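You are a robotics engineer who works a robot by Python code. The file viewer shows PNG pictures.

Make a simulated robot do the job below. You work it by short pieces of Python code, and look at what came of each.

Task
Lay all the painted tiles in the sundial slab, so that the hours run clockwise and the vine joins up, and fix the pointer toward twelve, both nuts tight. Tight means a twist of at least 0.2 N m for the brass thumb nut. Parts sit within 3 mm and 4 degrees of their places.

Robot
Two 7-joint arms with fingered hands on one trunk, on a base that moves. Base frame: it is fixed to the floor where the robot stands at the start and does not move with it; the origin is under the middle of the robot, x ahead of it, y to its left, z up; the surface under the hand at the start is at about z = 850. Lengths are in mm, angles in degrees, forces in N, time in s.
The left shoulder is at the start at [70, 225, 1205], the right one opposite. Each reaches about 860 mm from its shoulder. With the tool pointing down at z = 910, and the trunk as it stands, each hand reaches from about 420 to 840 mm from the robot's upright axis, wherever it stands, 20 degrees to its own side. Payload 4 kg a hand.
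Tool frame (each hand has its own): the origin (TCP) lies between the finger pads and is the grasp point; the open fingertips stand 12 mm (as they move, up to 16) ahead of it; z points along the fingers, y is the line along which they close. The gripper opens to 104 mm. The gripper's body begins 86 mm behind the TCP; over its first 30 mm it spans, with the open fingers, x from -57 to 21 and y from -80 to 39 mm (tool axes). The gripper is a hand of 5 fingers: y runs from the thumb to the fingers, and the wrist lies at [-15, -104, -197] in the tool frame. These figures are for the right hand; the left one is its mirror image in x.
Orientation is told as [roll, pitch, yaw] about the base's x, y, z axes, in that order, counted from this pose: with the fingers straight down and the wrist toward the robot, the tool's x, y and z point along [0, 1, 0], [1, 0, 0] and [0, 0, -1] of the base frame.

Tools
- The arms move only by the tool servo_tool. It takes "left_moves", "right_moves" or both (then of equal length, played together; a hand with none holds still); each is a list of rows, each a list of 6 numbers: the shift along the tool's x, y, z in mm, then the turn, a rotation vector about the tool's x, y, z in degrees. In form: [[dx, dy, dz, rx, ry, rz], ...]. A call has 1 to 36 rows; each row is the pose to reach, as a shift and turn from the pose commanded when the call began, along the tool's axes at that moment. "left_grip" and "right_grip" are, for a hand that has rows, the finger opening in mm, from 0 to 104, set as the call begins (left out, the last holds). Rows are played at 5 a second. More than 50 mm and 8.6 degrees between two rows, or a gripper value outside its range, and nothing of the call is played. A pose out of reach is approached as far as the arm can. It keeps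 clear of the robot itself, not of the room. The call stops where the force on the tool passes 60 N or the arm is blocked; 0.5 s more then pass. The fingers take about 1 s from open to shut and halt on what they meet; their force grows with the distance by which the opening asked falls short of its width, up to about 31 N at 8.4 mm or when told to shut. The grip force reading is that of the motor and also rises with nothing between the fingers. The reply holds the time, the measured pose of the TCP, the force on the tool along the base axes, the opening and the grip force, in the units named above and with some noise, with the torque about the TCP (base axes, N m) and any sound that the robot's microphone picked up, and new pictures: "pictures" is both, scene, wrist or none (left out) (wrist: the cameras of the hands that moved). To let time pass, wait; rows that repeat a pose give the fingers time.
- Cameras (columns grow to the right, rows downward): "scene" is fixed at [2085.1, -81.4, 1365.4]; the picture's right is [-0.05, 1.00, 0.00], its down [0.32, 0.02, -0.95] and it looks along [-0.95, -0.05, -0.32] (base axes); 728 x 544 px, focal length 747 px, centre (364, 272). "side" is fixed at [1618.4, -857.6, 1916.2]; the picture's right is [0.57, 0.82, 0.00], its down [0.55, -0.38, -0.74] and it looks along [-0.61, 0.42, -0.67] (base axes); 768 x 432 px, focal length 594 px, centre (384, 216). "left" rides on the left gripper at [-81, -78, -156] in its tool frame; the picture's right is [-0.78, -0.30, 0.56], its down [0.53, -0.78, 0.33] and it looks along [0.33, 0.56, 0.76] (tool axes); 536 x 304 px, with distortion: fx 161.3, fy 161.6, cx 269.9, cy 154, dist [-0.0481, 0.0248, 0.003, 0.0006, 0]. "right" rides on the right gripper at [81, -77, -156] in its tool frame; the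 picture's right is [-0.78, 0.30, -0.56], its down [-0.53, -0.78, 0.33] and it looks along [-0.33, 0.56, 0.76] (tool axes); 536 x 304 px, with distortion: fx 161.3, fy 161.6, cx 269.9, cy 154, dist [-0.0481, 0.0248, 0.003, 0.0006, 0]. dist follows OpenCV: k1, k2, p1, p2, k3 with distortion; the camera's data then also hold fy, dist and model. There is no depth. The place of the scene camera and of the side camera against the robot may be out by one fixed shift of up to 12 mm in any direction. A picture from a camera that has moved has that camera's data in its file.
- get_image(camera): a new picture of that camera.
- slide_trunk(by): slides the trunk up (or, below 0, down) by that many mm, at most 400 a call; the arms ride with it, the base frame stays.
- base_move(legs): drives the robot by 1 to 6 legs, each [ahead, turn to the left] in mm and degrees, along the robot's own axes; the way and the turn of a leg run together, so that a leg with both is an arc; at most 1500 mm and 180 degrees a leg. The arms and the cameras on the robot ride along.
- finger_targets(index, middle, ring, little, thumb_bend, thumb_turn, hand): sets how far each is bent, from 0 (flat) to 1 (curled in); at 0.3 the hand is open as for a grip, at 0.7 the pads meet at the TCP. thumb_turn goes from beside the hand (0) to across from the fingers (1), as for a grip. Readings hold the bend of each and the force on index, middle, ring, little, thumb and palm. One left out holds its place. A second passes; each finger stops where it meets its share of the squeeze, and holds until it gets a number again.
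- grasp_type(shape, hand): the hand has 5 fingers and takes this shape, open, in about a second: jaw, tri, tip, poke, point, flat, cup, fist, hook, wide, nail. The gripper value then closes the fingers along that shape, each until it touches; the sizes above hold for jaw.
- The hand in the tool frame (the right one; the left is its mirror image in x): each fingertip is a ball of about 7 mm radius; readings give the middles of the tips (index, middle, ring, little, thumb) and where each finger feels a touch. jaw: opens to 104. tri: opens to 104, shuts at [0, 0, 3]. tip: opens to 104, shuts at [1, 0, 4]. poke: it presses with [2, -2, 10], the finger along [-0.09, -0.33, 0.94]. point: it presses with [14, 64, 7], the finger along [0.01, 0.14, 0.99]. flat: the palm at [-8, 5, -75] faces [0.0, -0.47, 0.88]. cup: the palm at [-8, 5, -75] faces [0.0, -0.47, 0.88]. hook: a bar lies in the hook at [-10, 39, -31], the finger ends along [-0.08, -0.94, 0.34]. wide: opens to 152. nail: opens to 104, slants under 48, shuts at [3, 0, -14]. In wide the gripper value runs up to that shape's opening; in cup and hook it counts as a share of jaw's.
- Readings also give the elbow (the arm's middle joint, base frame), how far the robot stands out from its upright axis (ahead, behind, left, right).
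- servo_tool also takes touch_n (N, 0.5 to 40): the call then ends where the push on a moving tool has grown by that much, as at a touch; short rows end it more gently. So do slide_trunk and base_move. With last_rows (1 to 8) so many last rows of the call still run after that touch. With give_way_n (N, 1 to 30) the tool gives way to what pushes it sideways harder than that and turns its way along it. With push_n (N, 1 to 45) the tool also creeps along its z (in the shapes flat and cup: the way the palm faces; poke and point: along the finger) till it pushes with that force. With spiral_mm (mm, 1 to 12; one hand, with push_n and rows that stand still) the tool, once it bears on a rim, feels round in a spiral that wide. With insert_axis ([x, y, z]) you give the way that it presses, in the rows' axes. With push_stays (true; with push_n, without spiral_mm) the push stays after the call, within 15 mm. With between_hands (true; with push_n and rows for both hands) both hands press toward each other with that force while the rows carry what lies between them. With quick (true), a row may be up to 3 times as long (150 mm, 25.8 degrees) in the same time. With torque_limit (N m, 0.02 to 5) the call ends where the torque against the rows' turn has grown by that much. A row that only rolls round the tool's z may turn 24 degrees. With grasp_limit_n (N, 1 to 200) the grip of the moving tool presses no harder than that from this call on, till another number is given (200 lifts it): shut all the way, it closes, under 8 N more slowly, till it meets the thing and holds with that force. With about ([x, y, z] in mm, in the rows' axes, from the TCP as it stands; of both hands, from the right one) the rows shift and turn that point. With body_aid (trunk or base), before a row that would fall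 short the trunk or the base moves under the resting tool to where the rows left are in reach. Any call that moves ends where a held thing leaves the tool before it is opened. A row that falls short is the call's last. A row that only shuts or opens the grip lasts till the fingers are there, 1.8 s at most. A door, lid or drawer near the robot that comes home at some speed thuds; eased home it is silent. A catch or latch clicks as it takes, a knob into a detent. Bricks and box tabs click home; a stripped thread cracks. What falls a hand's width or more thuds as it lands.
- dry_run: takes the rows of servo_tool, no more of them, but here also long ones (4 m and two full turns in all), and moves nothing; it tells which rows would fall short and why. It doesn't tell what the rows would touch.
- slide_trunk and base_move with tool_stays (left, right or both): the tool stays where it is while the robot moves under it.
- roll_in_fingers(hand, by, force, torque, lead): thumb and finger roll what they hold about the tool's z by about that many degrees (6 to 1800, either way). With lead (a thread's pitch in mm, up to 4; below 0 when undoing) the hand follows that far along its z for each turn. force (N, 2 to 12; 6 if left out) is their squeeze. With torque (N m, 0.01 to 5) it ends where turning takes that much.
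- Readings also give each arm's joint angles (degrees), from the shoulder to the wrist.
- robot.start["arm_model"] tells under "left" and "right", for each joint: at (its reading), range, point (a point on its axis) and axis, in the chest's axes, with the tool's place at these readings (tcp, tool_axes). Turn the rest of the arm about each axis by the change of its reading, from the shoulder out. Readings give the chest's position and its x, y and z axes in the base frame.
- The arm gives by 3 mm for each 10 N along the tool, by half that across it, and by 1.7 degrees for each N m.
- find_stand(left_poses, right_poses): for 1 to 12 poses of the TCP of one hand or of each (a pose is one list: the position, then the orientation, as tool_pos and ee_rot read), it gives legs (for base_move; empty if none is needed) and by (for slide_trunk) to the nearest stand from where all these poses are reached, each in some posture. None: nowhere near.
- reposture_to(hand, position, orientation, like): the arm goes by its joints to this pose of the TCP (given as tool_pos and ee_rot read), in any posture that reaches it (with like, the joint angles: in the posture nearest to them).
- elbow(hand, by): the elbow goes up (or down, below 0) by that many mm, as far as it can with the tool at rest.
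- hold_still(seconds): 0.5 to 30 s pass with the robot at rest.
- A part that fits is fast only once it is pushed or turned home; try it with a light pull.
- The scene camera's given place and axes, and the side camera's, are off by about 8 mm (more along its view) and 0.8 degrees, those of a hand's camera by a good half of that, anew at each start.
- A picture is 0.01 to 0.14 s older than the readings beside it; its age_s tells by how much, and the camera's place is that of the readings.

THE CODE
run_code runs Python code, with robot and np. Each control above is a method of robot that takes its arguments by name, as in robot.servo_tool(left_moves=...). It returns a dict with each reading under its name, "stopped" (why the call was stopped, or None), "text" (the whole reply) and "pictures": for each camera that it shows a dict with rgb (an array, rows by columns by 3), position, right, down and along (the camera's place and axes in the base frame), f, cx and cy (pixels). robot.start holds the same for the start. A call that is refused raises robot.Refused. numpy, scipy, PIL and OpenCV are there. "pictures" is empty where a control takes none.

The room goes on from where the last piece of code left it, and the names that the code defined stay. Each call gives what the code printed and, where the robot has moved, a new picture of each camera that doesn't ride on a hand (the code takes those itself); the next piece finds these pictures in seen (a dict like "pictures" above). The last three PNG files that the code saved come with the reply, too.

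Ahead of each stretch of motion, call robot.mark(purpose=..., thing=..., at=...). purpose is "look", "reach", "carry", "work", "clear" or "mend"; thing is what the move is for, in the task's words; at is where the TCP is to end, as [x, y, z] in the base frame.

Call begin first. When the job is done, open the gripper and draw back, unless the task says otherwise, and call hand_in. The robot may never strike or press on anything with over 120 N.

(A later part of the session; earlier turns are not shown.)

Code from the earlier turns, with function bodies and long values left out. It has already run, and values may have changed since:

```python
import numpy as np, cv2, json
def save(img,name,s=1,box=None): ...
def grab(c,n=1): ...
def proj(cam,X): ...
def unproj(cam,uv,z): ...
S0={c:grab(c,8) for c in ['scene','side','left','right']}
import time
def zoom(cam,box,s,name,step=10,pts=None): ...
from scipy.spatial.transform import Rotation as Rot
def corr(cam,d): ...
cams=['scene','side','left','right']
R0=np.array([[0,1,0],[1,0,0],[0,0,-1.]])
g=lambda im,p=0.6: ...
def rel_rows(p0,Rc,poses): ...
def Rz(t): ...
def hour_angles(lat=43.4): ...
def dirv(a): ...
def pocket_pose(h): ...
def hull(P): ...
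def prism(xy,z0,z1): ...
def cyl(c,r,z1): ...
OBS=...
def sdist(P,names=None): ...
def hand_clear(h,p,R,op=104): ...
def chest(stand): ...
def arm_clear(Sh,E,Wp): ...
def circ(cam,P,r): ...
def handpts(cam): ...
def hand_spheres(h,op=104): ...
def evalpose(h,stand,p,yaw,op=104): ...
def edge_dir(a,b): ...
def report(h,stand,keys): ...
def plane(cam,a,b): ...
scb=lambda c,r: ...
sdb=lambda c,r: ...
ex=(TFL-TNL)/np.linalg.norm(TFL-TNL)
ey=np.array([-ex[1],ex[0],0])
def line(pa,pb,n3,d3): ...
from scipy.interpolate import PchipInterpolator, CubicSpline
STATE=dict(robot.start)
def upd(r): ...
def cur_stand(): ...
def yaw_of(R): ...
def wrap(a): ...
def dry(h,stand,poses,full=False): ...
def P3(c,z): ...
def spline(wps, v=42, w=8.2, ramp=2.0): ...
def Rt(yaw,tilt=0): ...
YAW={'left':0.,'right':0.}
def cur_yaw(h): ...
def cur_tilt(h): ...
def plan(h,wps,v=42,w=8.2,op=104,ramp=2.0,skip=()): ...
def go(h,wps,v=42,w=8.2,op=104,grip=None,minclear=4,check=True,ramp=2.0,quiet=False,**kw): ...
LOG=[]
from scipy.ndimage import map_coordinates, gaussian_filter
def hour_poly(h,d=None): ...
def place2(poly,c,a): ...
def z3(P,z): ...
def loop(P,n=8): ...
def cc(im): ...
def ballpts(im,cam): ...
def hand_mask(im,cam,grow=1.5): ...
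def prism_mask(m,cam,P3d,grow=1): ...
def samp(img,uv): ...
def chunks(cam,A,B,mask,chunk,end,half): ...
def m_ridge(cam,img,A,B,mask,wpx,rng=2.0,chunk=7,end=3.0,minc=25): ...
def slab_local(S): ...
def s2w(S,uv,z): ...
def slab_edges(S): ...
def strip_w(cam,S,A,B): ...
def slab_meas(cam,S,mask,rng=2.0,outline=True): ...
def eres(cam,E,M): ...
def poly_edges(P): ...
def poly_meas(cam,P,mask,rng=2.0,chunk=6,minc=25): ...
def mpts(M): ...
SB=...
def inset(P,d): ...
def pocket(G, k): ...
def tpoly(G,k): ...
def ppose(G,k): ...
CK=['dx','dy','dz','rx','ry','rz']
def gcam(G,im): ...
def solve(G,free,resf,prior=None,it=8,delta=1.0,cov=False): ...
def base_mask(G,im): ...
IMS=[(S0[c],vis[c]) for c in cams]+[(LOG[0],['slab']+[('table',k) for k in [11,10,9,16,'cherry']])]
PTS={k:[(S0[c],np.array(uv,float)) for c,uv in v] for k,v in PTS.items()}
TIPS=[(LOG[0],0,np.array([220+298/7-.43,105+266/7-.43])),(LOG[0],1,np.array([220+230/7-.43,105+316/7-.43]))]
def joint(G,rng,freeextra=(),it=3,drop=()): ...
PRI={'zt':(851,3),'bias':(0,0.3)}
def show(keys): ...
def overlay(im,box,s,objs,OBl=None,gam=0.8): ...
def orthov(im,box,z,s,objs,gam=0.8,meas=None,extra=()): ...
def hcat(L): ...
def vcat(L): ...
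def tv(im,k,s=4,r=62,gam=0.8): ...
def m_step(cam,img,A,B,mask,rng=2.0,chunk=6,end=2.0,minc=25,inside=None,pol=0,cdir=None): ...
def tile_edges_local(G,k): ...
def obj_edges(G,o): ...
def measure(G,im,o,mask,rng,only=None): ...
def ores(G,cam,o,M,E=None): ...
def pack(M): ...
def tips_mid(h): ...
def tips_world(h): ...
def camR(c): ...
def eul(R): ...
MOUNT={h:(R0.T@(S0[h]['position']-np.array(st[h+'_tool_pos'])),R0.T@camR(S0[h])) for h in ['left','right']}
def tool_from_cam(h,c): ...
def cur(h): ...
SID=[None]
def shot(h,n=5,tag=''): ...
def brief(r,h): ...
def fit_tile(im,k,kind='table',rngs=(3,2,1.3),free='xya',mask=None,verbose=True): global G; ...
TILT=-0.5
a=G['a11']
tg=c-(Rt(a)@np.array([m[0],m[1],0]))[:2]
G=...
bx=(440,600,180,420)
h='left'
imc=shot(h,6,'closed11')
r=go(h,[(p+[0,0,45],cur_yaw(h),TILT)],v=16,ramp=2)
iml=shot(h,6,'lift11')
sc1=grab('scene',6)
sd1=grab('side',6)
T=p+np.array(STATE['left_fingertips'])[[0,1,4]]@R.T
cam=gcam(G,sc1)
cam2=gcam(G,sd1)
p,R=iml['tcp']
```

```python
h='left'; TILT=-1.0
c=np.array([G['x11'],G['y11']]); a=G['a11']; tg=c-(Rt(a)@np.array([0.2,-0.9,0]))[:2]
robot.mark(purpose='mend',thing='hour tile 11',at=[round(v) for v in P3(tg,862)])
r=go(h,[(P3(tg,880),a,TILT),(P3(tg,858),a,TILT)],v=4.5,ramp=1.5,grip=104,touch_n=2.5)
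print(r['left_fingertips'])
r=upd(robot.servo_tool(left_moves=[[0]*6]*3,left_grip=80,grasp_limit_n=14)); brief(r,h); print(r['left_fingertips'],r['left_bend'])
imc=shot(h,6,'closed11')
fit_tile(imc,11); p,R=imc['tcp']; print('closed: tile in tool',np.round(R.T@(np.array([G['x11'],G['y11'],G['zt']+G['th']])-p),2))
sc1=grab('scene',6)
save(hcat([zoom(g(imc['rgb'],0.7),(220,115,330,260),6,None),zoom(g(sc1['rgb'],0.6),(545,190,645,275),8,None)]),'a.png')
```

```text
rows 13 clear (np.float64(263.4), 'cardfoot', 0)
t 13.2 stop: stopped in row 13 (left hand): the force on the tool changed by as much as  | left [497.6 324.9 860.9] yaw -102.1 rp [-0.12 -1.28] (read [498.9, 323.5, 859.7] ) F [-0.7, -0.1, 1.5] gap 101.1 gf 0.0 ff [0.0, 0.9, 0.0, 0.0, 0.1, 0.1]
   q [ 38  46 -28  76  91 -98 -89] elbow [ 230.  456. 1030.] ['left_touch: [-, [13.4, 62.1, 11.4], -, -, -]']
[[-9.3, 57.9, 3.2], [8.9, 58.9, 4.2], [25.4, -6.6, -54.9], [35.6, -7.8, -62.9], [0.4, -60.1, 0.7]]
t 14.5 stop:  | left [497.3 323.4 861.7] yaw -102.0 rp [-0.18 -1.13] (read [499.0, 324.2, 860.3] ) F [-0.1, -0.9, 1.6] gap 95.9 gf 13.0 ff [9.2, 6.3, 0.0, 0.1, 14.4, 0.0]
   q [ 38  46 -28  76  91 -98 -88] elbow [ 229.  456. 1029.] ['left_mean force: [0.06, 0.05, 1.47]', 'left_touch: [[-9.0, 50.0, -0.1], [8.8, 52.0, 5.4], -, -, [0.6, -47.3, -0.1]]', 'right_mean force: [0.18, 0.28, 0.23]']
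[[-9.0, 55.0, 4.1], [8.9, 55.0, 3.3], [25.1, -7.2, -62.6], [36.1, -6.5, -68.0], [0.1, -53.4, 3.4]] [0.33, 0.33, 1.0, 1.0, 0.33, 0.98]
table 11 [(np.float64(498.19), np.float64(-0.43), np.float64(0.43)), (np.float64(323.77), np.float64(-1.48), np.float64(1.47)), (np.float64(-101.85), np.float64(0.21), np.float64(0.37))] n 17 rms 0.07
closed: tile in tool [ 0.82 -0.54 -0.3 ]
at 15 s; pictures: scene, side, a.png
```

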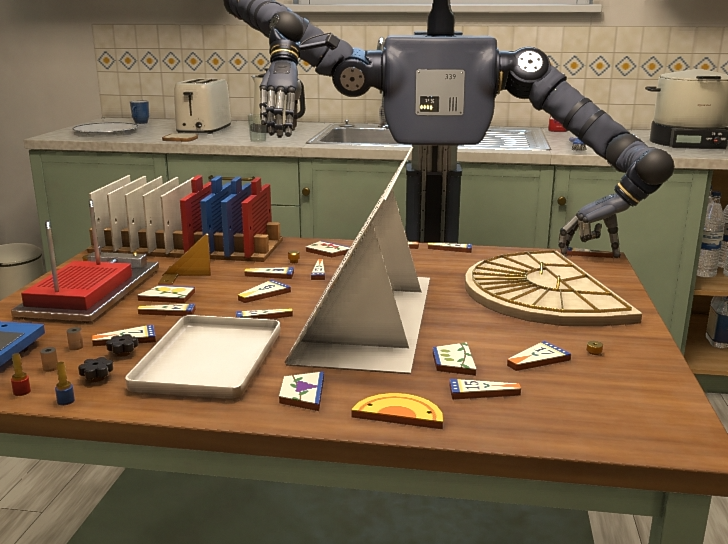

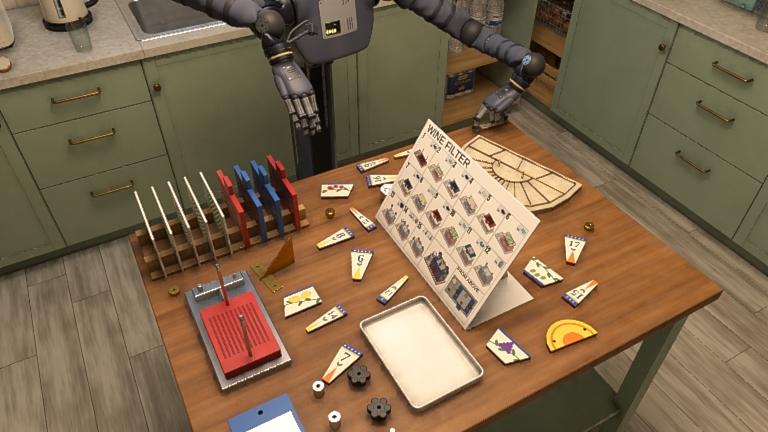

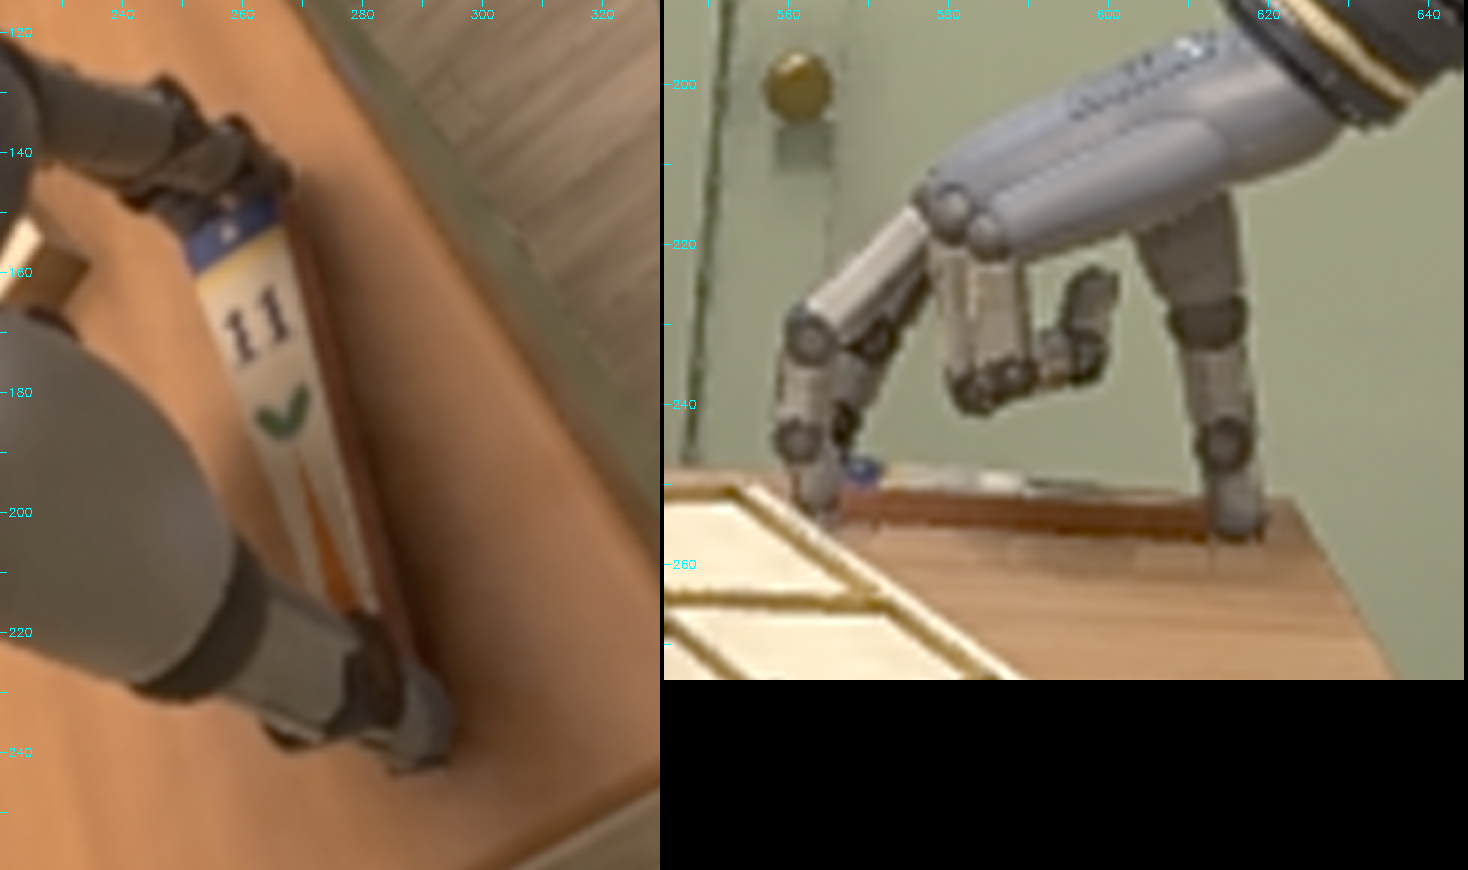

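```python
robot.mark(purpose='carry',thing='hour tile 11',at=[round(v) for v in P3(ppose(G,11)[0],G['zf']+11)])
p,R=cur(h)
r=go(h,[(p+[0,0,45],cur_yaw(h),TILT)],v=12,ramp=3)
iml=shot(h,6,'lift11'); sc1=grab('scene',6)
save(hcat([zoom(g(iml['rgb'],0.7),(220,115,330,260),6,None),zoom(g(sc1['rgb'],0.6),(545,170,645,275),8,None)]),'a.png')
```

```text
rows 6 clear (np.float64(262.8), 'cardfoot', 5)
t 16.1 stop:  | left [498.6 325.2 907.1] yaw -102.1 rp [ 0.28 -0.85] (read [500.3, 324.0, 905.8] ) F [0.7, -0.5, -0.1] gap 95.8 gf 14.1 ff [8.9, 5.5, 0.0, 0.0, 14.1, 0.0]
   q [  41   47  -27   79   93 -102  -84] elbow [ 236.  461. 1041.] ['left_touch: [[-7.9, 50.4, 0.2], [8.4, 49.8, 4.1], -, -, [0.0, -48.3, -2.0]]']
at 16 s; pictures: scene, side, a.png
```

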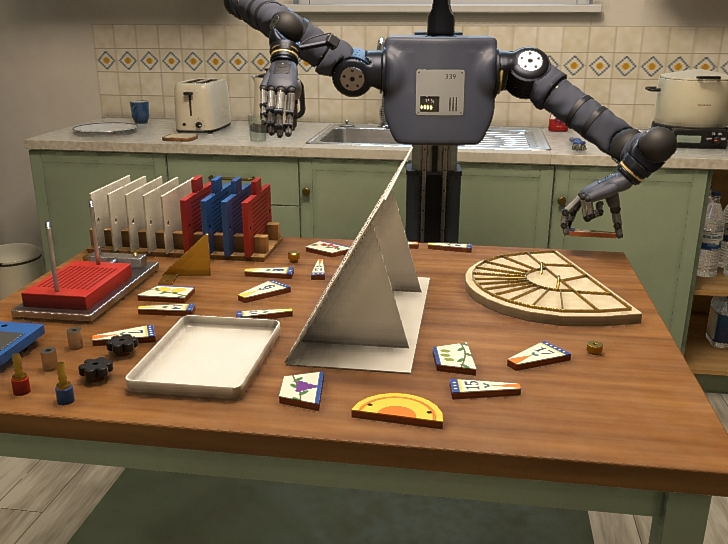

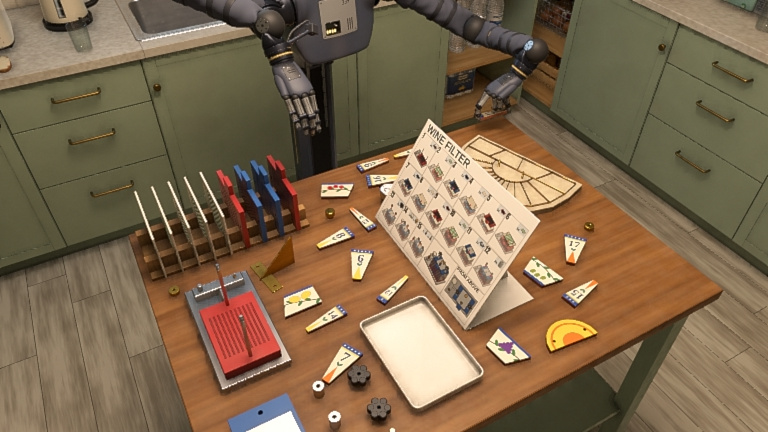

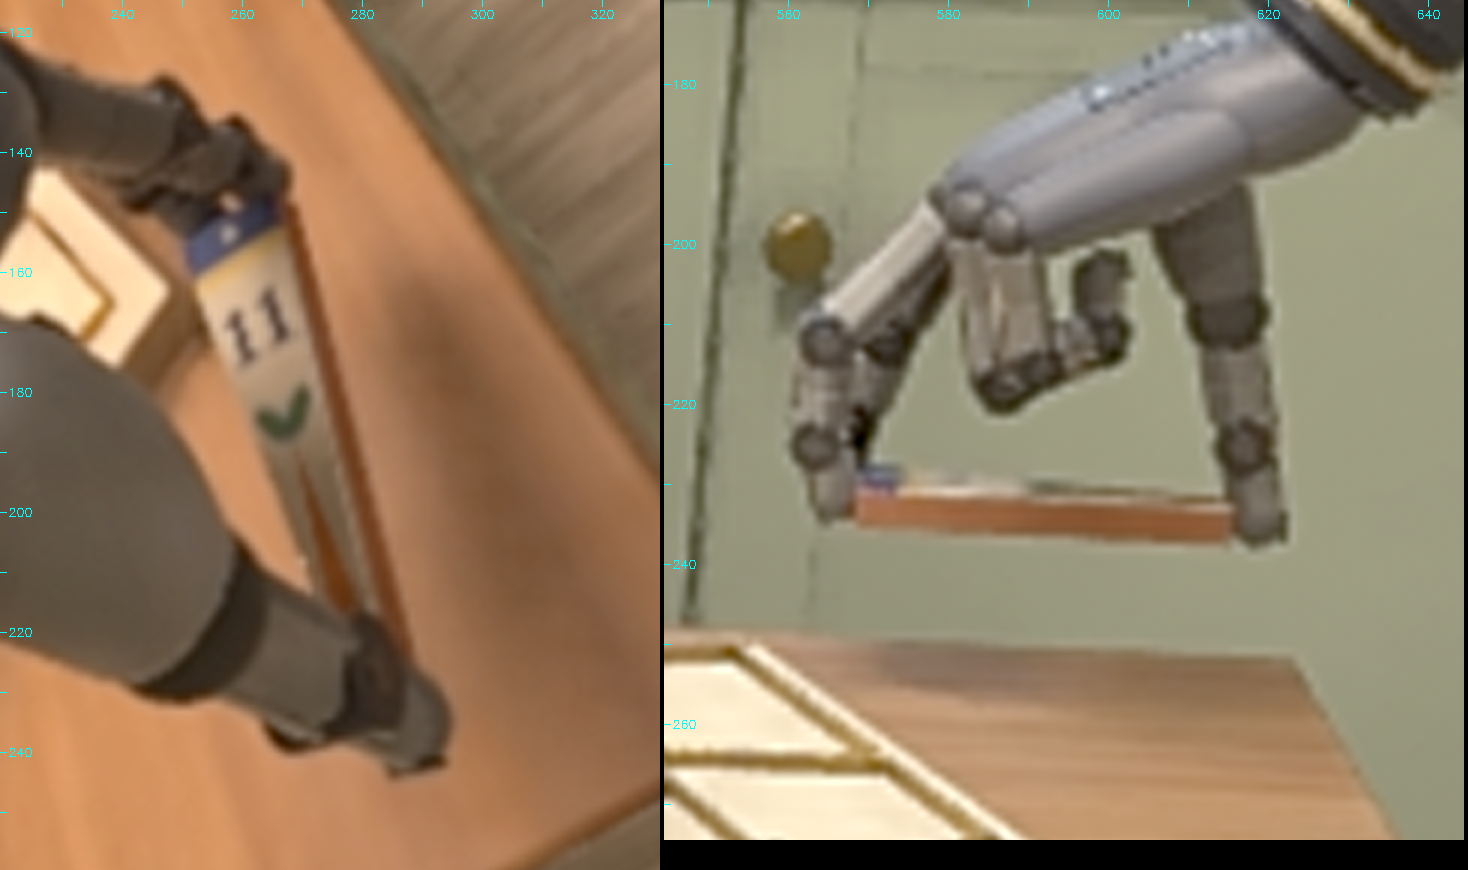

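```python
r=upd(robot.slide_trunk(by=60)); brief(r,h)
r=upd(robot.base_move(legs=[[167,-17]])); brief(r,h); print(r['robot x, y, heading'],r['chest position'],r['chest axes'])
SID[0]='sA'
im=shot(h,6,'overslab11')
save(hcat([zoom(g(im['rgb'],0.9),(150,40,400,304),5,None)]),'a.png')
```

```text
t 17.4 stop:  | left [498.1 323.4 966.3] yaw -102.1 rp [ 0.24 -0.94] (read [500.7, 323.5, 965.5] ) F [0.8, -0.3, 0.1] gap 95.9 gf 14.3 ff [8.6, 5.3, 0.0, 0.0, 13.6, 0.0]
   q [  41   47  -27   79   93 -102  -84] elbow [ 235.  461. 1103.] ['left_touch: [[-8.2, 50.1, 0.4], [9.3, 50.4, 3.4], -, -, [0.1, -48.2, -2.0]]']
t 19.5 stop:  | left [737.4 132.4 967.6] yaw -119.7 rp [ 0.2  -0.93] (read [740.7, 132.4, 966.0] ) F [0.8, -0.6, -0.1] gap 95.9 gf 13.7 ff [8.2, 4.9, 0.0, 0.0, 13.0, 0.0]
   q [  41   47  -27   79   93 -102  -84] elbow [ 528.  345. 1102.] ['left_touch: [[-9.5, 48.8, -0.2], [9.4, 49.2, 3.9], -, -, [0.0, -49.1, -2.2]]']
[164.8, -24.6, -17.5] [165.9, -23.9, 1264.9] [[0.9533, -0.3019, 0.0005], [0.3019, 0.9533, -0.0001], [-0.0005, 0.0003, 1.0]]
at 19 s; pictures: scene, side, a.png
```

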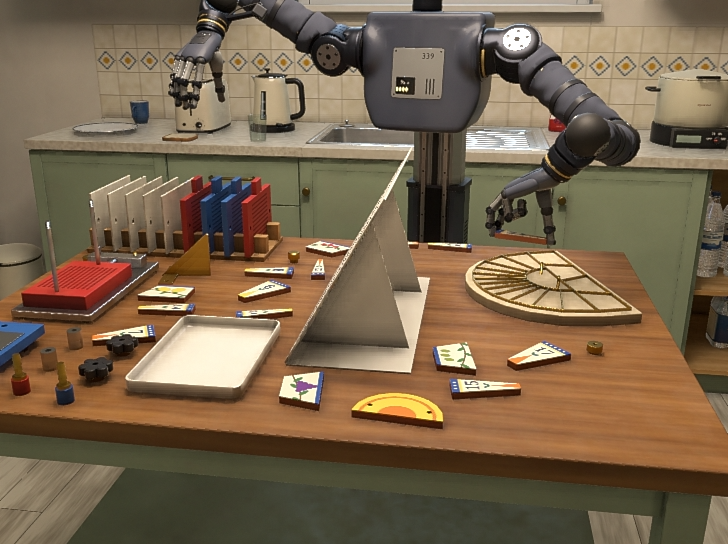

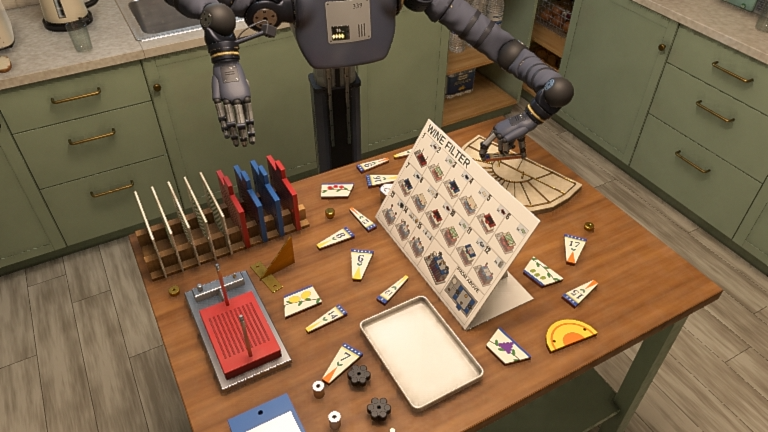

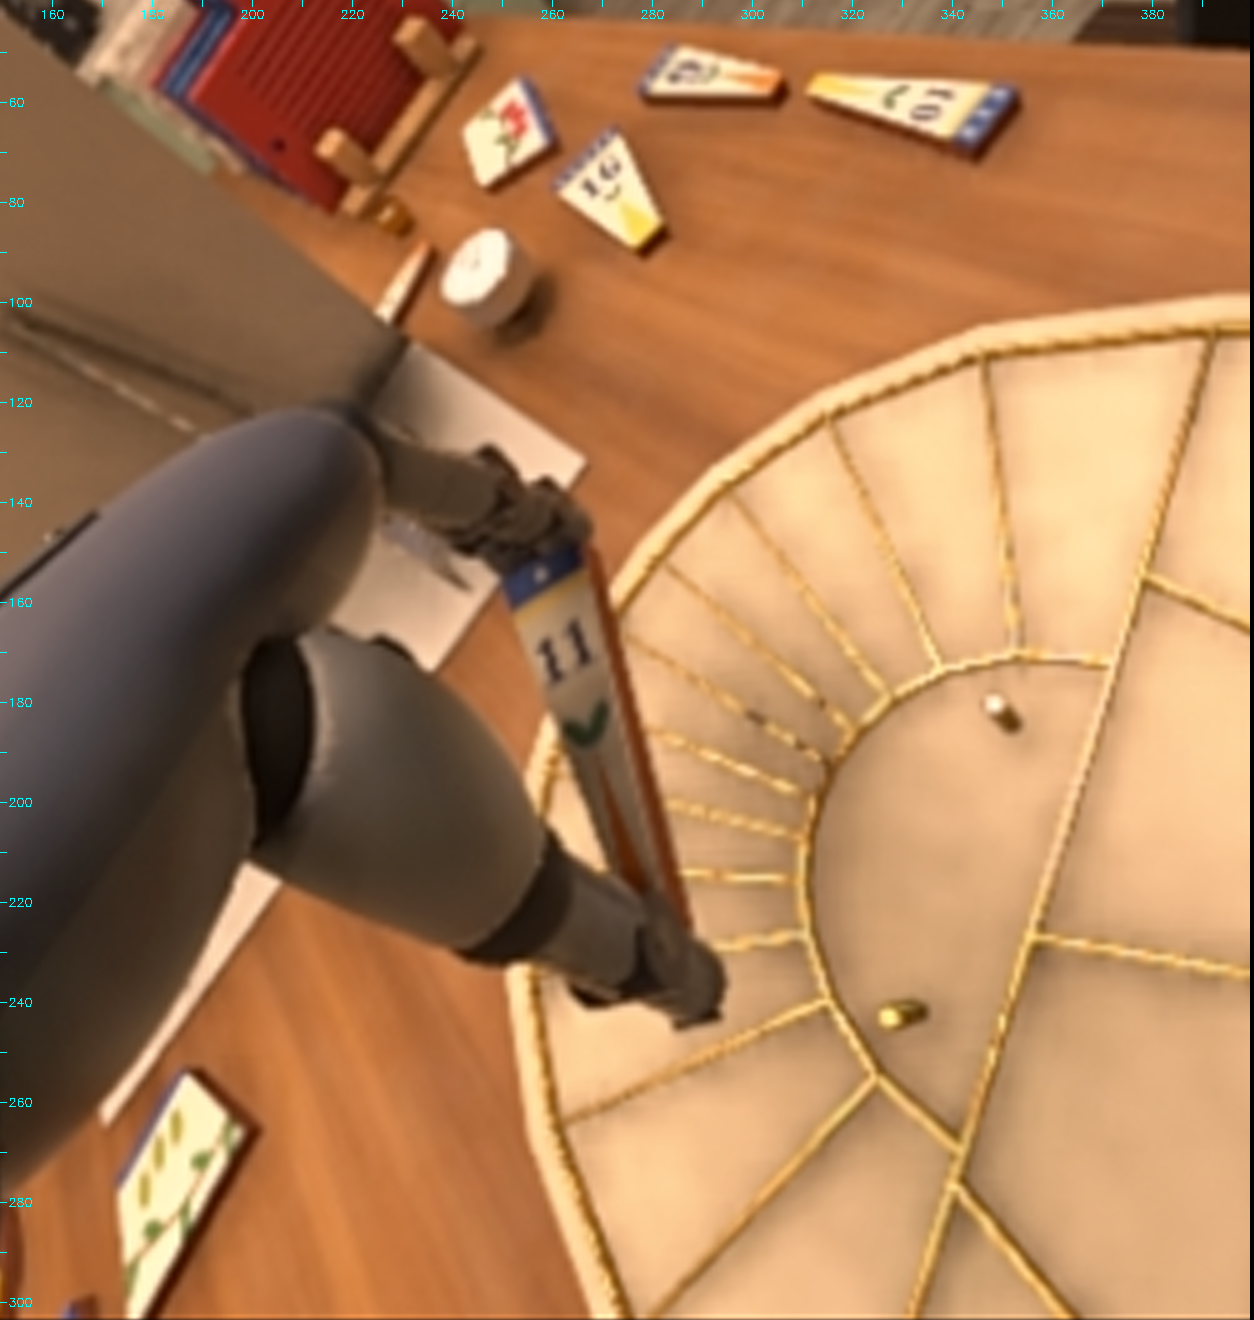

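```python
src4=r'''
def m_ridge(cam,img,A,B,mask,wpx,rng=2.0,chunk=7,end=3.0,minc=10):
    out=[]; hw=wpx/2+1.8; s=np.arange(-rng-hw,rng+hw+0.01,0.125); k=int(round(hw/0.125))
    for t,uv,nr in chunks(cam,A,B,mask,chunk,end,hw):
        P=samp(img,uv[:,None]+nr*s[None,:,None]).mean(0); rg=(P[:,0]+P[:,1])/2
        kk=np.percentile(P[:,2]/np.maximum(rg,1),80); pr=P[:,2]-kk*rg
        sm=gaussian_filter(pr,max(wpx,1)/0.125/3.5); dep=np.minimum(pr[2*k:],pr[:-2*k])-sm[k:-k]; sc_=s[k:-k]
        i=int(np.argmax(dep*np.exp(-0.5*(sc_/(rng*1.5))**2)))
        if dep[i]<minc: continue
        j=i+k
        def cross(sgn):
            top=pr[j+sgn*k]; seg=pr[j::sgn][:k+1]; th=(top+seg.min())/2
            idx=np.where(seg<th)[0]
            if len(idx)==0 or idx[-1]>=k: return None
            a=idx[-1]; return s[j]+sgn*0.125*(a+(th-seg[a])/(seg[a+1]-seg[a]+1e-9))
        a,b=cross(-1),cross(1)
        if a is None or b is None: continue
        off=(a+b)/2
        if abs(off)>rng or b-a>wpx*1.5+2.5: continue
        out.append((t,uv[3]+nr*off,nr,min(1,dep[i]/25),b-a))
    return out
def tile_prism(P2,z0,z1): return np.concatenate([z3(P2,z0),z3(P2,z1)])
def true_tool(im):
    # tool pose from the corrected camera, through the calibrated mount
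    h=im['hand']; c=gcam(G,im); d=np.array([G[h+k] for k in CK]); Rm=MOUNT[h][1]; pm=MOUNT[h][0]+Rm@d[:3]; Rm=Rm@Rot.from_rotvec(np.radians(d[3:])).as_matrix()
    R=camR(c)@Rm.T; return c['position']-R@pm,R
def held_pts(im,HELD,margin=0.5):
    k,pt,Rt_=HELD; p,R=true_tool(im); P=inset(tpoly(G,k),-margin); L=tile_prism(P,0,-G['th'])
    return p+(pt+L@Rt_.T)@R.T
def fit_pose(im,objs,rngs=(3,2,1.3),sp=1.5,sr=0.25,verbose=True):
    global G
    if not im.get('pid'): im['pid']='p%d_'%[i for i,q in enumerate(LOG) if q is im][0]
    keys=[im['pid']+k for k in CK]; G1=dict(G)
    for q in keys: G1.setdefault(q,0.)
    for rng in rngs:
        Ms=[(o,measure(G1,im,o,im['mask'] if o=='slab' else im.get('mask0',im['mask']),rng)) for o in objs]; Ms=[(o,M,obj_edges(G1,o)) for o,M in Ms if M is not None]
        f=lambda Gx:np.concatenate([ores(Gx,gcam(Gx,im),o,M,E) for o,M,E in Ms])/0.3
        G1,sd1=solve(G1,keys,f,{q:(0,sp if i<3 else sr) for i,q in enumerate(keys)},it=3,cov=True)
    G=G1; r=f(G)*0.3; p,R=true_tool(im)
    if verbose: print('pose fit',im['tag'],'n',len(r),'rms %.2f'%np.sqrt(np.mean(np.minimum(r**2,1))),'tool',np.round(p,1),eul(R),'shift',np.round(p-im['tcp'][0],1),'sd',np.round([sd1[q] for q in keys],2))
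    return [M for o,M,E in Ms]
'''
exec(src4); open('lib4.py','w').write(src4)
G['th']=10.0
def held_from_table(im,k):
    p,R=true_tool(im); return k,R.T@(np.array([G[f'x{k}'],G[f'y{k}'],G['zt']+G['th']])-p),R.T@Rz(np.radians(G[f'a{k}']))
fit_tile(imc,11); HELD=held_from_table(imc,11); print(np.round(HELD[1],2))
im=LOG[-1]; prism_mask(im['mask'],gcam(G,im),held_pts(im,HELD),2)
Ms=fit_pose(im,['slab']+[('table',k) for k in (9,10,16,'cherry','olive')])
f=im['rgbf']; ch=np.clip(128+3*(f[...,2]-0.72*(f[...,0]+f[...,1])/2),0,255).astype(np.uint8)
cam=gcam(G,im); pts=[proj(cam,np.linspace(e[0],e[1],6)) for e in obj_edges(G,'slab')]
save(hcat([zoom(np.stack([ch]*3,-1),(240,90,500,304),3.5,None),zoom(im['rgb'],(240,90,500,304),3.5,None,pts=pts)]),'a.png')
E,ns=slab_edges(G); ws=[]
for A,B in E[:ns]:
    w=strip_w(cam,G,A,B); ws+=[(w,m[4]) for m in m_ridge(cam,f,A,B,im['mask'],w,1.5,end=2+w/2)]
ws=np.array(ws); print([(lo,np.round(np.median(ws[(ws[:,0]>=lo)&(ws[:,0]<lo+0.7),1]),2)) for lo in np.arange(1,5,0.7) if ((ws[:,0]>=lo)&(ws[:,0]<lo+0.7)).any()])
```

```text
table 11 [(np.float64(498.4), np.float64(0.21), np.float64(0.43)), (np.float64(323.53), np.float64(-0.24), np.float64(1.48)), (np.float64(-101.82), np.float64(0.03), np.float64(0.37))] n 17 rms 0.07
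[ 1.08 -0.36  0.2 ]
pose fit overslab11 n 248 rms 0.22 tool [738.  131.3 966.2] [-1.000e-02 -9.300e-01 -1.198e+02] shift [ 0.6 -1.1 -1.4] sd [0.22 0.18 0.09 0.03 0.04 0.02]
[(np.float64(1.0), np.float64(2.68)), (np.float64(1.7), np.float64(2.81)), (np.float64(2.4), np.float64(2.57)), (np.float64(3.0999999999999996), np.float64(3.78)), (np.float64(3.8), np.float64(4.5))]
at 19 s; pictures: a.png
```

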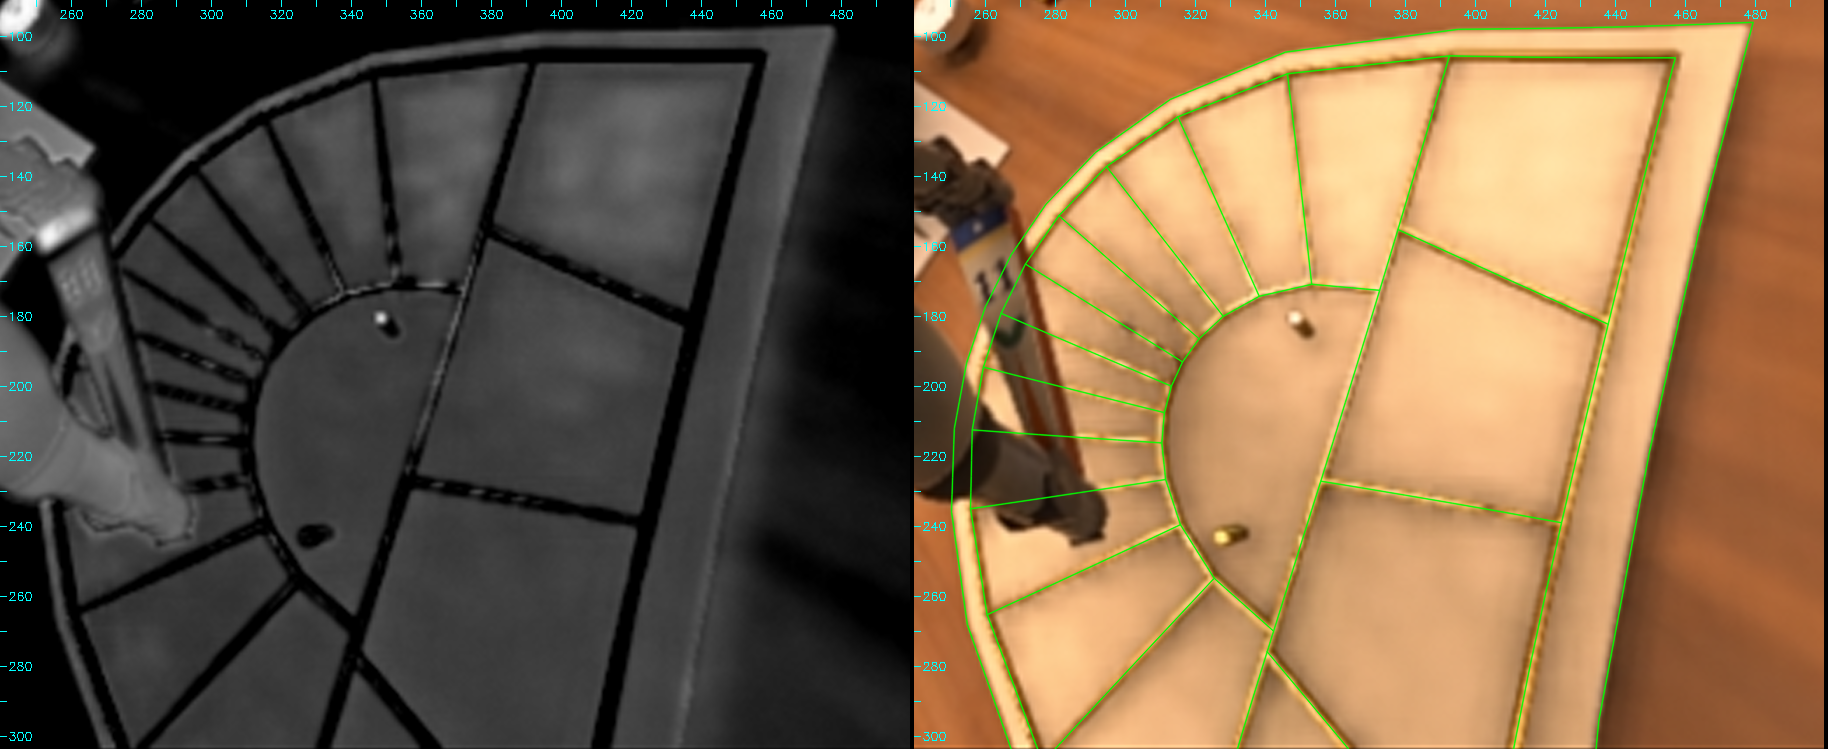

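```python
OBS['stud1']=cyl([762,203],3,899); OBS['stud2']=cyl([684,185],3,899)
def hand_spheres(h,op=104):
    y=op/2+7
    S=[[8.5,y,3.5,7.5],[-9,y,3.5,7.5],[0,-y,2,8]]
    for x in [11,-10]: S+=[[x,y+5,-18,9],[x,max(y+3,50),-42,11],[x,46,-62,11],[x,32,-82,12]]
    for x in [-28,-44]: S+=[[x,30,-40,11],[x,8,-42,10],[x+3,-7,-58,9],[x,30,-65,11],[x,30,-82,12]]
    S+=[[0,-y+2,-18,9],[3,-(y+45)/2,-42,11],[6,-40,-68,15],[9,-32,-90,18]]
    for x in [0,-36]: S+=[[x,5,-95,20],[x,-25,-112,23],[x,-50,-128,23]]
    S+=[[-15,-75,-158,36],[-15,-104,-197,42],[84,-82,-164,21],[45,-85,-168,17]]
    S=np.array(S,float)
    if h=='left': S[:,0]*=-1
    return S
def Rt(yaw,tilt=0,roll=0): return Rot.from_euler('xyz',[roll,tilt,yaw],degrees=True).as_matrix()@R0
def spline(wps,v=42,w=8.2,ramp=2.0):
    Q=np.array([list(p[0])+list(p[1:])+[0]*(4-len(p)) for p in wps],float)
    met=lambda Q:np.maximum(np.linalg.norm(np.diff(Q[:,:3],axis=0),axis=1)/v,np.linalg.norm(np.diff(Q[:,3:],axis=0),axis=1)/w)
    T=np.concatenate([[0],np.cumsum(met(Q)+1e-3)]); D=PchipInterpolator(T,Q)(np.linspace(0,T[-1],600))
    s=np.concatenate([[0],np.cumsum(met(D)+1e-9)]); n=max(1,int(np.ceil(s[-1])))
    while True:
        k=np.arange(n)+0.5; wt=np.minimum(1,np.minimum(k+0.3,n-k+0.3)/ramp)
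        if s[-1]/wt.sum()*wt.max()<=1.0: break
        n+=1
    ss=np.cumsum(wt)/wt.sum()*s[-1]
    return np.stack([np.interp(ss,s,D[:,i]) for i in range(6)],1)
def wp_of(h,p,R,near=None):
    e=Rot.from_matrix(R@R0.T).as_euler('xyz',degrees=True); near=YAW[h] if near is None else near
    return (np.array(p,float),near+wrap(e[2]-near),e[1],e[0])
CARRY={'left':None,'right':None}
def clear_of(h,p,R,op):
    S=hand_spheres(h,op)
    if CARRY[h] is not None: S=np.concatenate([S,CARRY[h]])
    P=p+S[:,:3]@R.T; d={k:(v-S[:,3]).min() for k,v in sdist(P).items()}; k=min(d,key=d.get); return d[k],k
def plan(h,wps,v=42,w=8.2,op=104,ramp=2.0,frm=None):
    p0,Rc=frm if frm is not None else cur(h); w0=wp_of(h,p0,Rc); S=spline([w0]+wps,v,w,ramp)
    poses=[(s[:3],Rt(*s[3:])) for s in S]; D=spline([w0]+wps,8,3,1)
    cl=[clear_of(h,s[:3],Rt(*s[3:]),op) for s in D]; i=int(np.argmin([c[0] for c in cl]))
    return S,poses,(round(float(cl[i][0]),1),cl[i][1],round(i/len(D),2)),(p0,Rc)
def go(h,wps,v=42,w=8.2,op=104,grip=None,minclear=4,check=True,ramp=2.0,quiet=False,frm=None,**kw):
    S,poses,cl,(p0,Rc)=plan(h,wps,v,w,op,ramp,frm)
    if cl[0]<minclear: raise Exception(f'clearance {cl}')
    for i in range(0,len(poses),36):
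        rows=rel_rows(p0,Rc,poses[i:i+36])
        if check:
            d=robot.dry_run(**{h+'_moves':rows})
            if 'every row is in reach' not in d['text']: raise Exception(d['text'])
        a={h+'_moves':rows}
        if grip is not None: a[h+'_grip']=grip
        r=upd(robot.servo_tool(**a,**kw)); j=min(i+35,len(S)-1); YAW[h]=S[j,3]; p0,Rc=poses[j]
        if r['stopped']: break
    if not quiet: print('rows',len(S),'clear',cl,end=' '); brief(r,h)
    return r
def brief(r,h):
    p,R=cur(h); YAW[h]=wp_of(h,p,R)[1]
    ex=[l for l in r['text'].split('\n') if not any(l.startswith(k) for k in list(robot.start.keys())+['left joints allow','right joints allow','left_mean','right_mean','left_touch','right_touch'])]
    print('t',r['t'],(r['stopped'] or '')[:90],'|',np.round(p,1),'yaw %.1f'%YAW[h],'read',r[h+'_tool_pos'],'F',r[h+'_ft_force'],'gap',r[h+'_finger_gap'],'ff',[r[h+'_finger forces'][i] for i in (0,1,4)],'q',np.round(r[h+'_joint angles']).astype(int),'elb',np.round(r[h+'_elbow']).astype(int),ex if ex else '')
def set_carry(h,HELD):
    if HELD is None: CARRY[h]=None; return
    k,pt,Rt_=HELD; P=z3(loop(inset(tpoly(G,k),3),4),-G['th']/2); CARRY[h]=np.concatenate([pt+P@Rt_.T,np.full((len(P),1),5.)],1)
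def tool_for(HELD,dz,off=(0,0,0)):
    k,pt,Rt_=HELD; c,a=ppose(G,k); Rw=Rz(np.radians(a+off[2])); R=Rw@Rt_.T
    return P3(c,G['zf']+G['th']+dz)+Rw@[off[0],off[1],0]-R@pt,R
YAW['left']=-119.7; set_carry('left',HELD)
w1=wp_of(h,*tool_for(HELD,45),near=-72); w2=wp_of(h,*tool_for(HELD,13.5),near=-72); print(w2)
r=go(h,[w1,w2],v=25,frm=true_tool(im),op=97)
im=shot(h,8,'hoverP11'); im['mask0']=im['mask'].copy(); prism_mask(im['mask'],gcam(G,im),held_pts(im,HELD),2)
Ms=fit_pose(im,['slab'])
def held_edges(im,HELD,z=0):
    k,pt,Rt_=HELD; p,R=true_tool(im); return poly_edges(p+(pt+z3(tpoly(G,k),z)@Rt_.T)@R.T)
cam=gcam(G,im); pts=[proj(cam,np.linspace(e[0],e[1],6)) for e in list(obj_edges(G,'slab'))+list(held_edges(im,HELD))+list(held_edges(im,HELD,-G['th']))]
save(hcat([zoom(im['rgb'],(225,120,345,260),7,None),zoom(im['rgb'],(225,120,345,260),7,None,pts=[p for p in pts if np.abs(p).max()<3000])]),'a.png')
```

```text
(array([752.8191395 , 102.92111513, 894.13694837]), np.float64(-72.16059733065936), np.float64(-1.1286040642824529), np.float64(-0.1793727513013007))
rows 9 clear (37.8, 'stud1', 0.64) t 21.7  | [751.9 103.6 894.4] yaw -72.1 read [753.4, 104.4, 893.5] F [0.7, 0.9, -1.0] gap 95.9 ff [8.3, 4.9, 13.0] q [ 21  48 -20  92  77 -68 -42] elb [ 467  370 1062] 
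pose fit hoverP11 n 139 rms 0.33 tool [753.4 103.6 893.8] [ -0.18  -1.94 -72.1 ] shift [ 1.4  0.1 -0.6] sd [0.21 0.28 0.16 0.08 0.07 0.05]
at 22 s; pictures: scene, side, a.png
```

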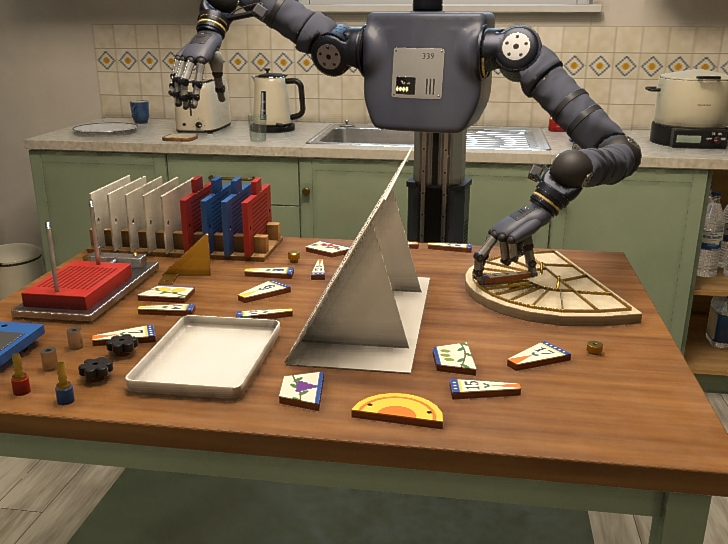

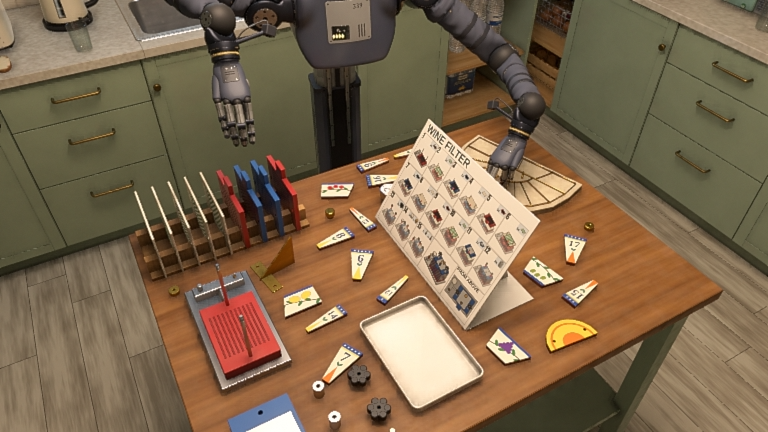

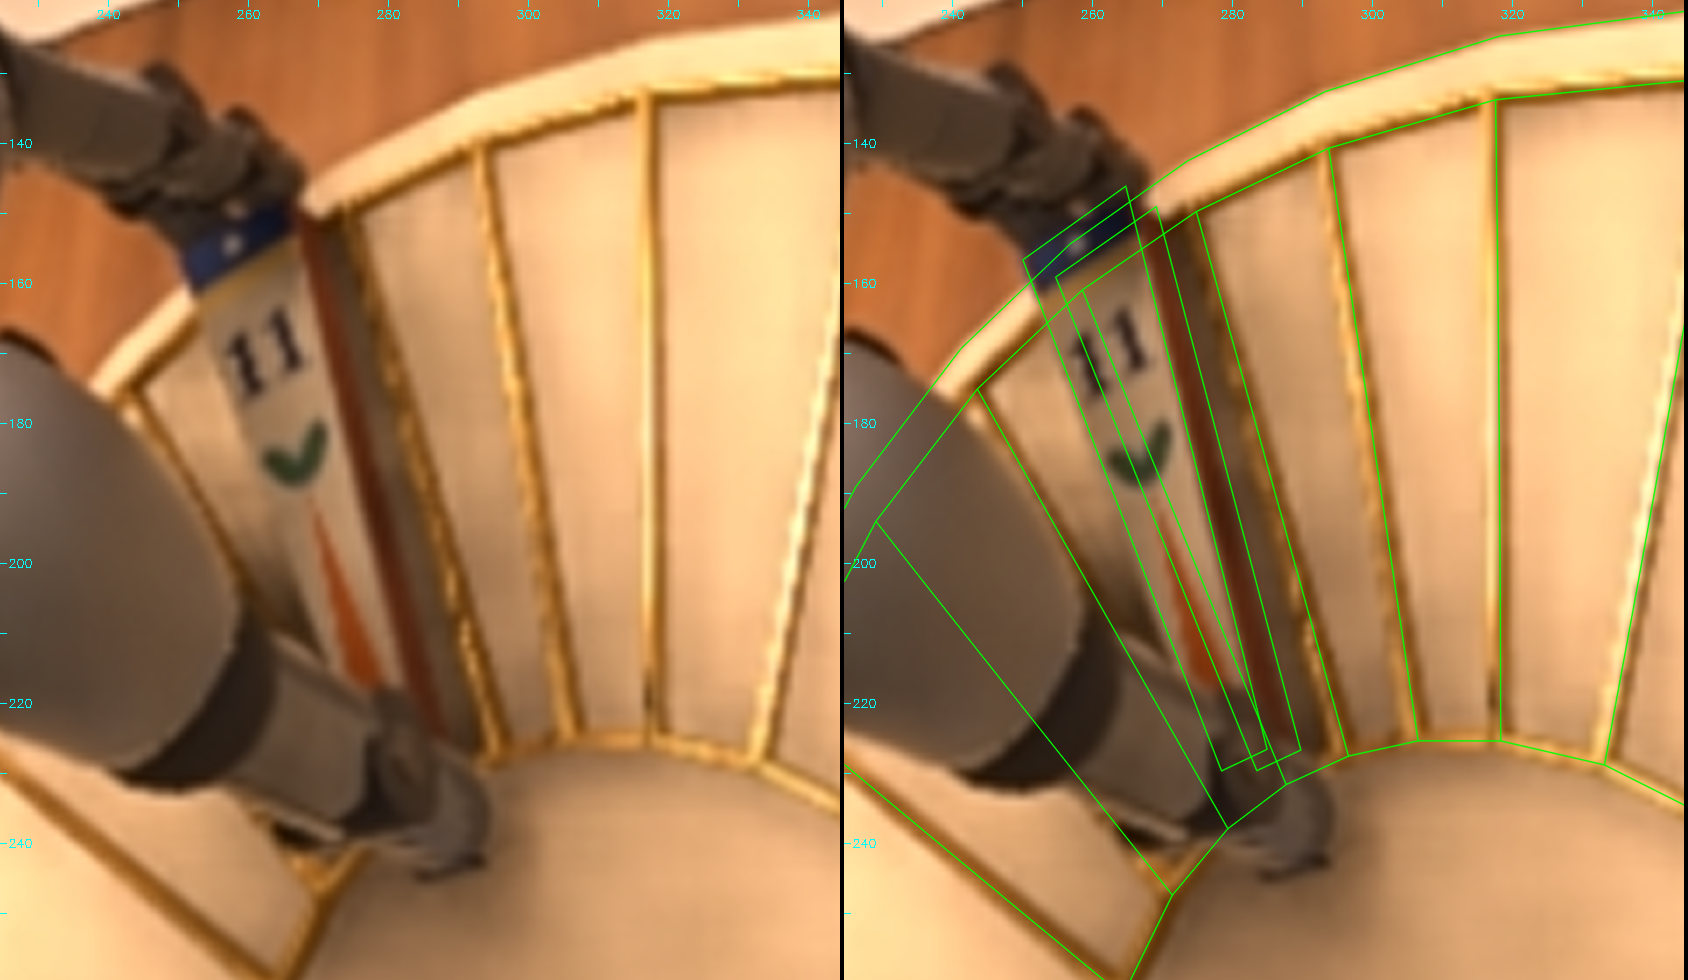

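```python
def pid(im):
    if not im.get('pid'): im['pid']='p%d_'%[i for i,q in enumerate(LOG) if q is im][0]
    for k in CK: G.setdefault(im['pid']+k,0.)
    return im['pid']
def joint(G,rng,freeextra=(),it=2,drop=()):
    OB=[(im,[(o,measure(G,im,o,im['mask'],rng)) for o in os_]) for im,os_ in IMS]
    def resf(G):
        out=[]; C={}; EE={}
        for im,L in OB:
            cam=C[id(im)]=gcam(G,im)
            for o,M in L:
                if M is not None:
                    if o not in EE: EE[o]=obj_edges(G,o)
                    out.append(ores(G,cam,o,M,EE[o])/(0.3 if 'hand' in im else 0.4))
        for k,L in PTS.items():
            for im,uv in L: out.append((proj(C[id(im)],np.array([G[k+j] for j in 'xyz']))-uv)/0.6)
        out.append([(G['tabNLz']-G['zt'])/0.5])
        for im,i,uv in TIPS:
            p,R=im['tcp']; out.append((proj(corr(im,np.array([G[im['cam']+k] for k in CK])),p+R@im['tips'][i])-uv)/0.7)
        return np.concatenate(out)
    objs={o for im,L in OB for o,M in L if o!='slab' and M is not None}
    pk=[im['pid']+k for im,L in OB if im.get('pid') for k in CK]
    free=[c+k for c in cams for k in CK]+list(SB)+['zt','gap','bias','bwh','bwv']+[('' if o[0]=='table' else 'l')+j+str(o[1]) for o in objs for j in 'xya']+[k+j for k in PTS for j in 'xyz']+list(freeextra)+pk
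    free=[k for k in free if k not in ('ws',)+tuple(drop)]
    prior={c+k:(0,s) for c in cams for k,s in zip(CK,[12,12,14,.6,.6,.6] if c in('scene','side') else [3,3,3.5,.35,.35,.35])}
    prior.update({k:(0,0.9 if k[-2]=='d' else 0.13) for k in pk})
    prior.update({k:(G[k],10) for k in free if k not in prior}); prior.update(PRI)
    G,sd_=solve(G,free,resf,prior,it=it,cov=True); r=resf(G); print('n',len(r),'med',np.median(np.abs(r)).round(2))
    return G,sd_,OB
S0['left']['pid']='pL_'; S0['right']['pid']='pR_'
for q in (S0['left'],S0['right'],LOG[0],LOG[1]): pid(q)
imo=[q for q in LOG if q['tag']=='overslab11'][0]; imh=LOG[-1]
keep11=(G['x11'],G['y11'],G['a11']); G['x11'],G['y11'],G['a11']=493.8,323.3,-99.2
IMS+=[(LOG[1],[('table',k) for k in [11,10,9,16]]),(imo,['slab']+[('table',k) for k in (9,10,16,'cherry','olive')]),(imh,['slab']+[('table',k) for k in (9,10,16)])]
PRI={'zt':(850.5,1.0),'bias':(0.1,0.2),'hs':(5.5,1.5)}
t0=time.time()
for rng in [2,1.3]: G,sd_,OB=joint(G,rng)
print(time.time()-t0)
show(list(SB)+['zt','gap','bias','bwh','bwv']); show(['left'+k for k in CK])
for q in (S0['left'],LOG[0],LOG[1],imo,imh): print(q['tag'],np.round([G[q['pid']+k] for k in CK],2),np.round(true_tool(q)[0],1),eul(true_tool(q)[1]))
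for q,L in OB[-2:]:
    M=L[0][1]; r=ores(G,gcam(G,q),'slab',M)/M['w']; print(q['tag'],'rms',np.sqrt(np.mean(r**2)).round(2),{int(i):round(float(r[M['i']==i].mean()),1) for i in np.unique(M['i']) if abs(r[M['i']==i].mean())>0.25})
cam=gcam(G,imh); pts=[proj(cam,np.linspace(e[0],e[1],6)) for e in list(obj_edges(G,'slab'))]
zoom(imh['rgb'],(225,90,536,304),5,'a.png',pts=[p for p in pts if np.abs(p).max()<3000])
```

```text
n 1658 med 0.26
n 1621 med 0.23
13.388982057571411
{'cx': (718.28, 0.63), 'cy': (212.15, 0.65), 'phi': (-77.1, 0.12), 'zf': (869.29, 0.76), 'hs': (6.8, 0.36), 'ws': (2.0, 0.0), 'R1': (63.13, 0.17), 'R2': (165.16, 0.36), 'H': (60.47, 0.16), 'lat': (43.09, 0.08), 'd0i': (70.79, 0.44), 'd0o': (92.44, 0.8), 'd1i': (10.58, 0.63), 'd1o': (-7.92, 0.32), 'd2i': (-87.45, 0.39), 'd2o': (-69.74, 0.34), 'R3': (179.26, 0.4), 'H3': (73.78, 0.2), 'zt': (851.39, 0.73), 'gap': (1.97, 0.06), 'bias': (0.27, 0.03), 'bwh': (11.26, 0.17), 'bwv': (6.74, 0.2)}
{'leftdx': (1.32, 0.56), 'leftdy': (1.47, 0.6), 'leftdz': (5.61, 0.97), 'leftrx': (0.08, 0.09), 'leftry': (0.13, 0.08), 'leftrz': (-0.29, 0.1)}
start [ 0.18  0.12 -0.16 -0.13 -0.05 -0.14] [ 595.1  111.5 1106. ] [-0.    0.03  0.19]
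hover11 [ 0.61  0.28 -0.49  0.11  0.04  0.19] [492.2 320.3 907.1] [  0.21   0.12 -98.83]
down11 [-0.57 -0.7   0.    0.07 -0.03  0.07] [491.4 322.9 862.7] [ -0.36   0.48 -99.25]
overslab11 [ 0.3   0.43  0.61  0.01  0.07 -0.03] [737.5 132.5 966.7] [   0.12   -0.92 -119.69]
hoverP11 [-0.29  0.32  0.44 -0.08 -0.   -0.12] [752.5 103.9 894.1] [ -0.21  -1.38 -71.94]
overslab11 rms 0.2 {23: 0.4, 24: 0.4, 26: 0.4, 34: -0.9, 35: -0.4, 39: -1.1, 63: 0.4}
hoverP11 rms 0.35 {8: -0.8, 17: 0.3, 29: 0.3, 51: -0.3, 52: -0.3}
at 22 s; pictures: a.png
```

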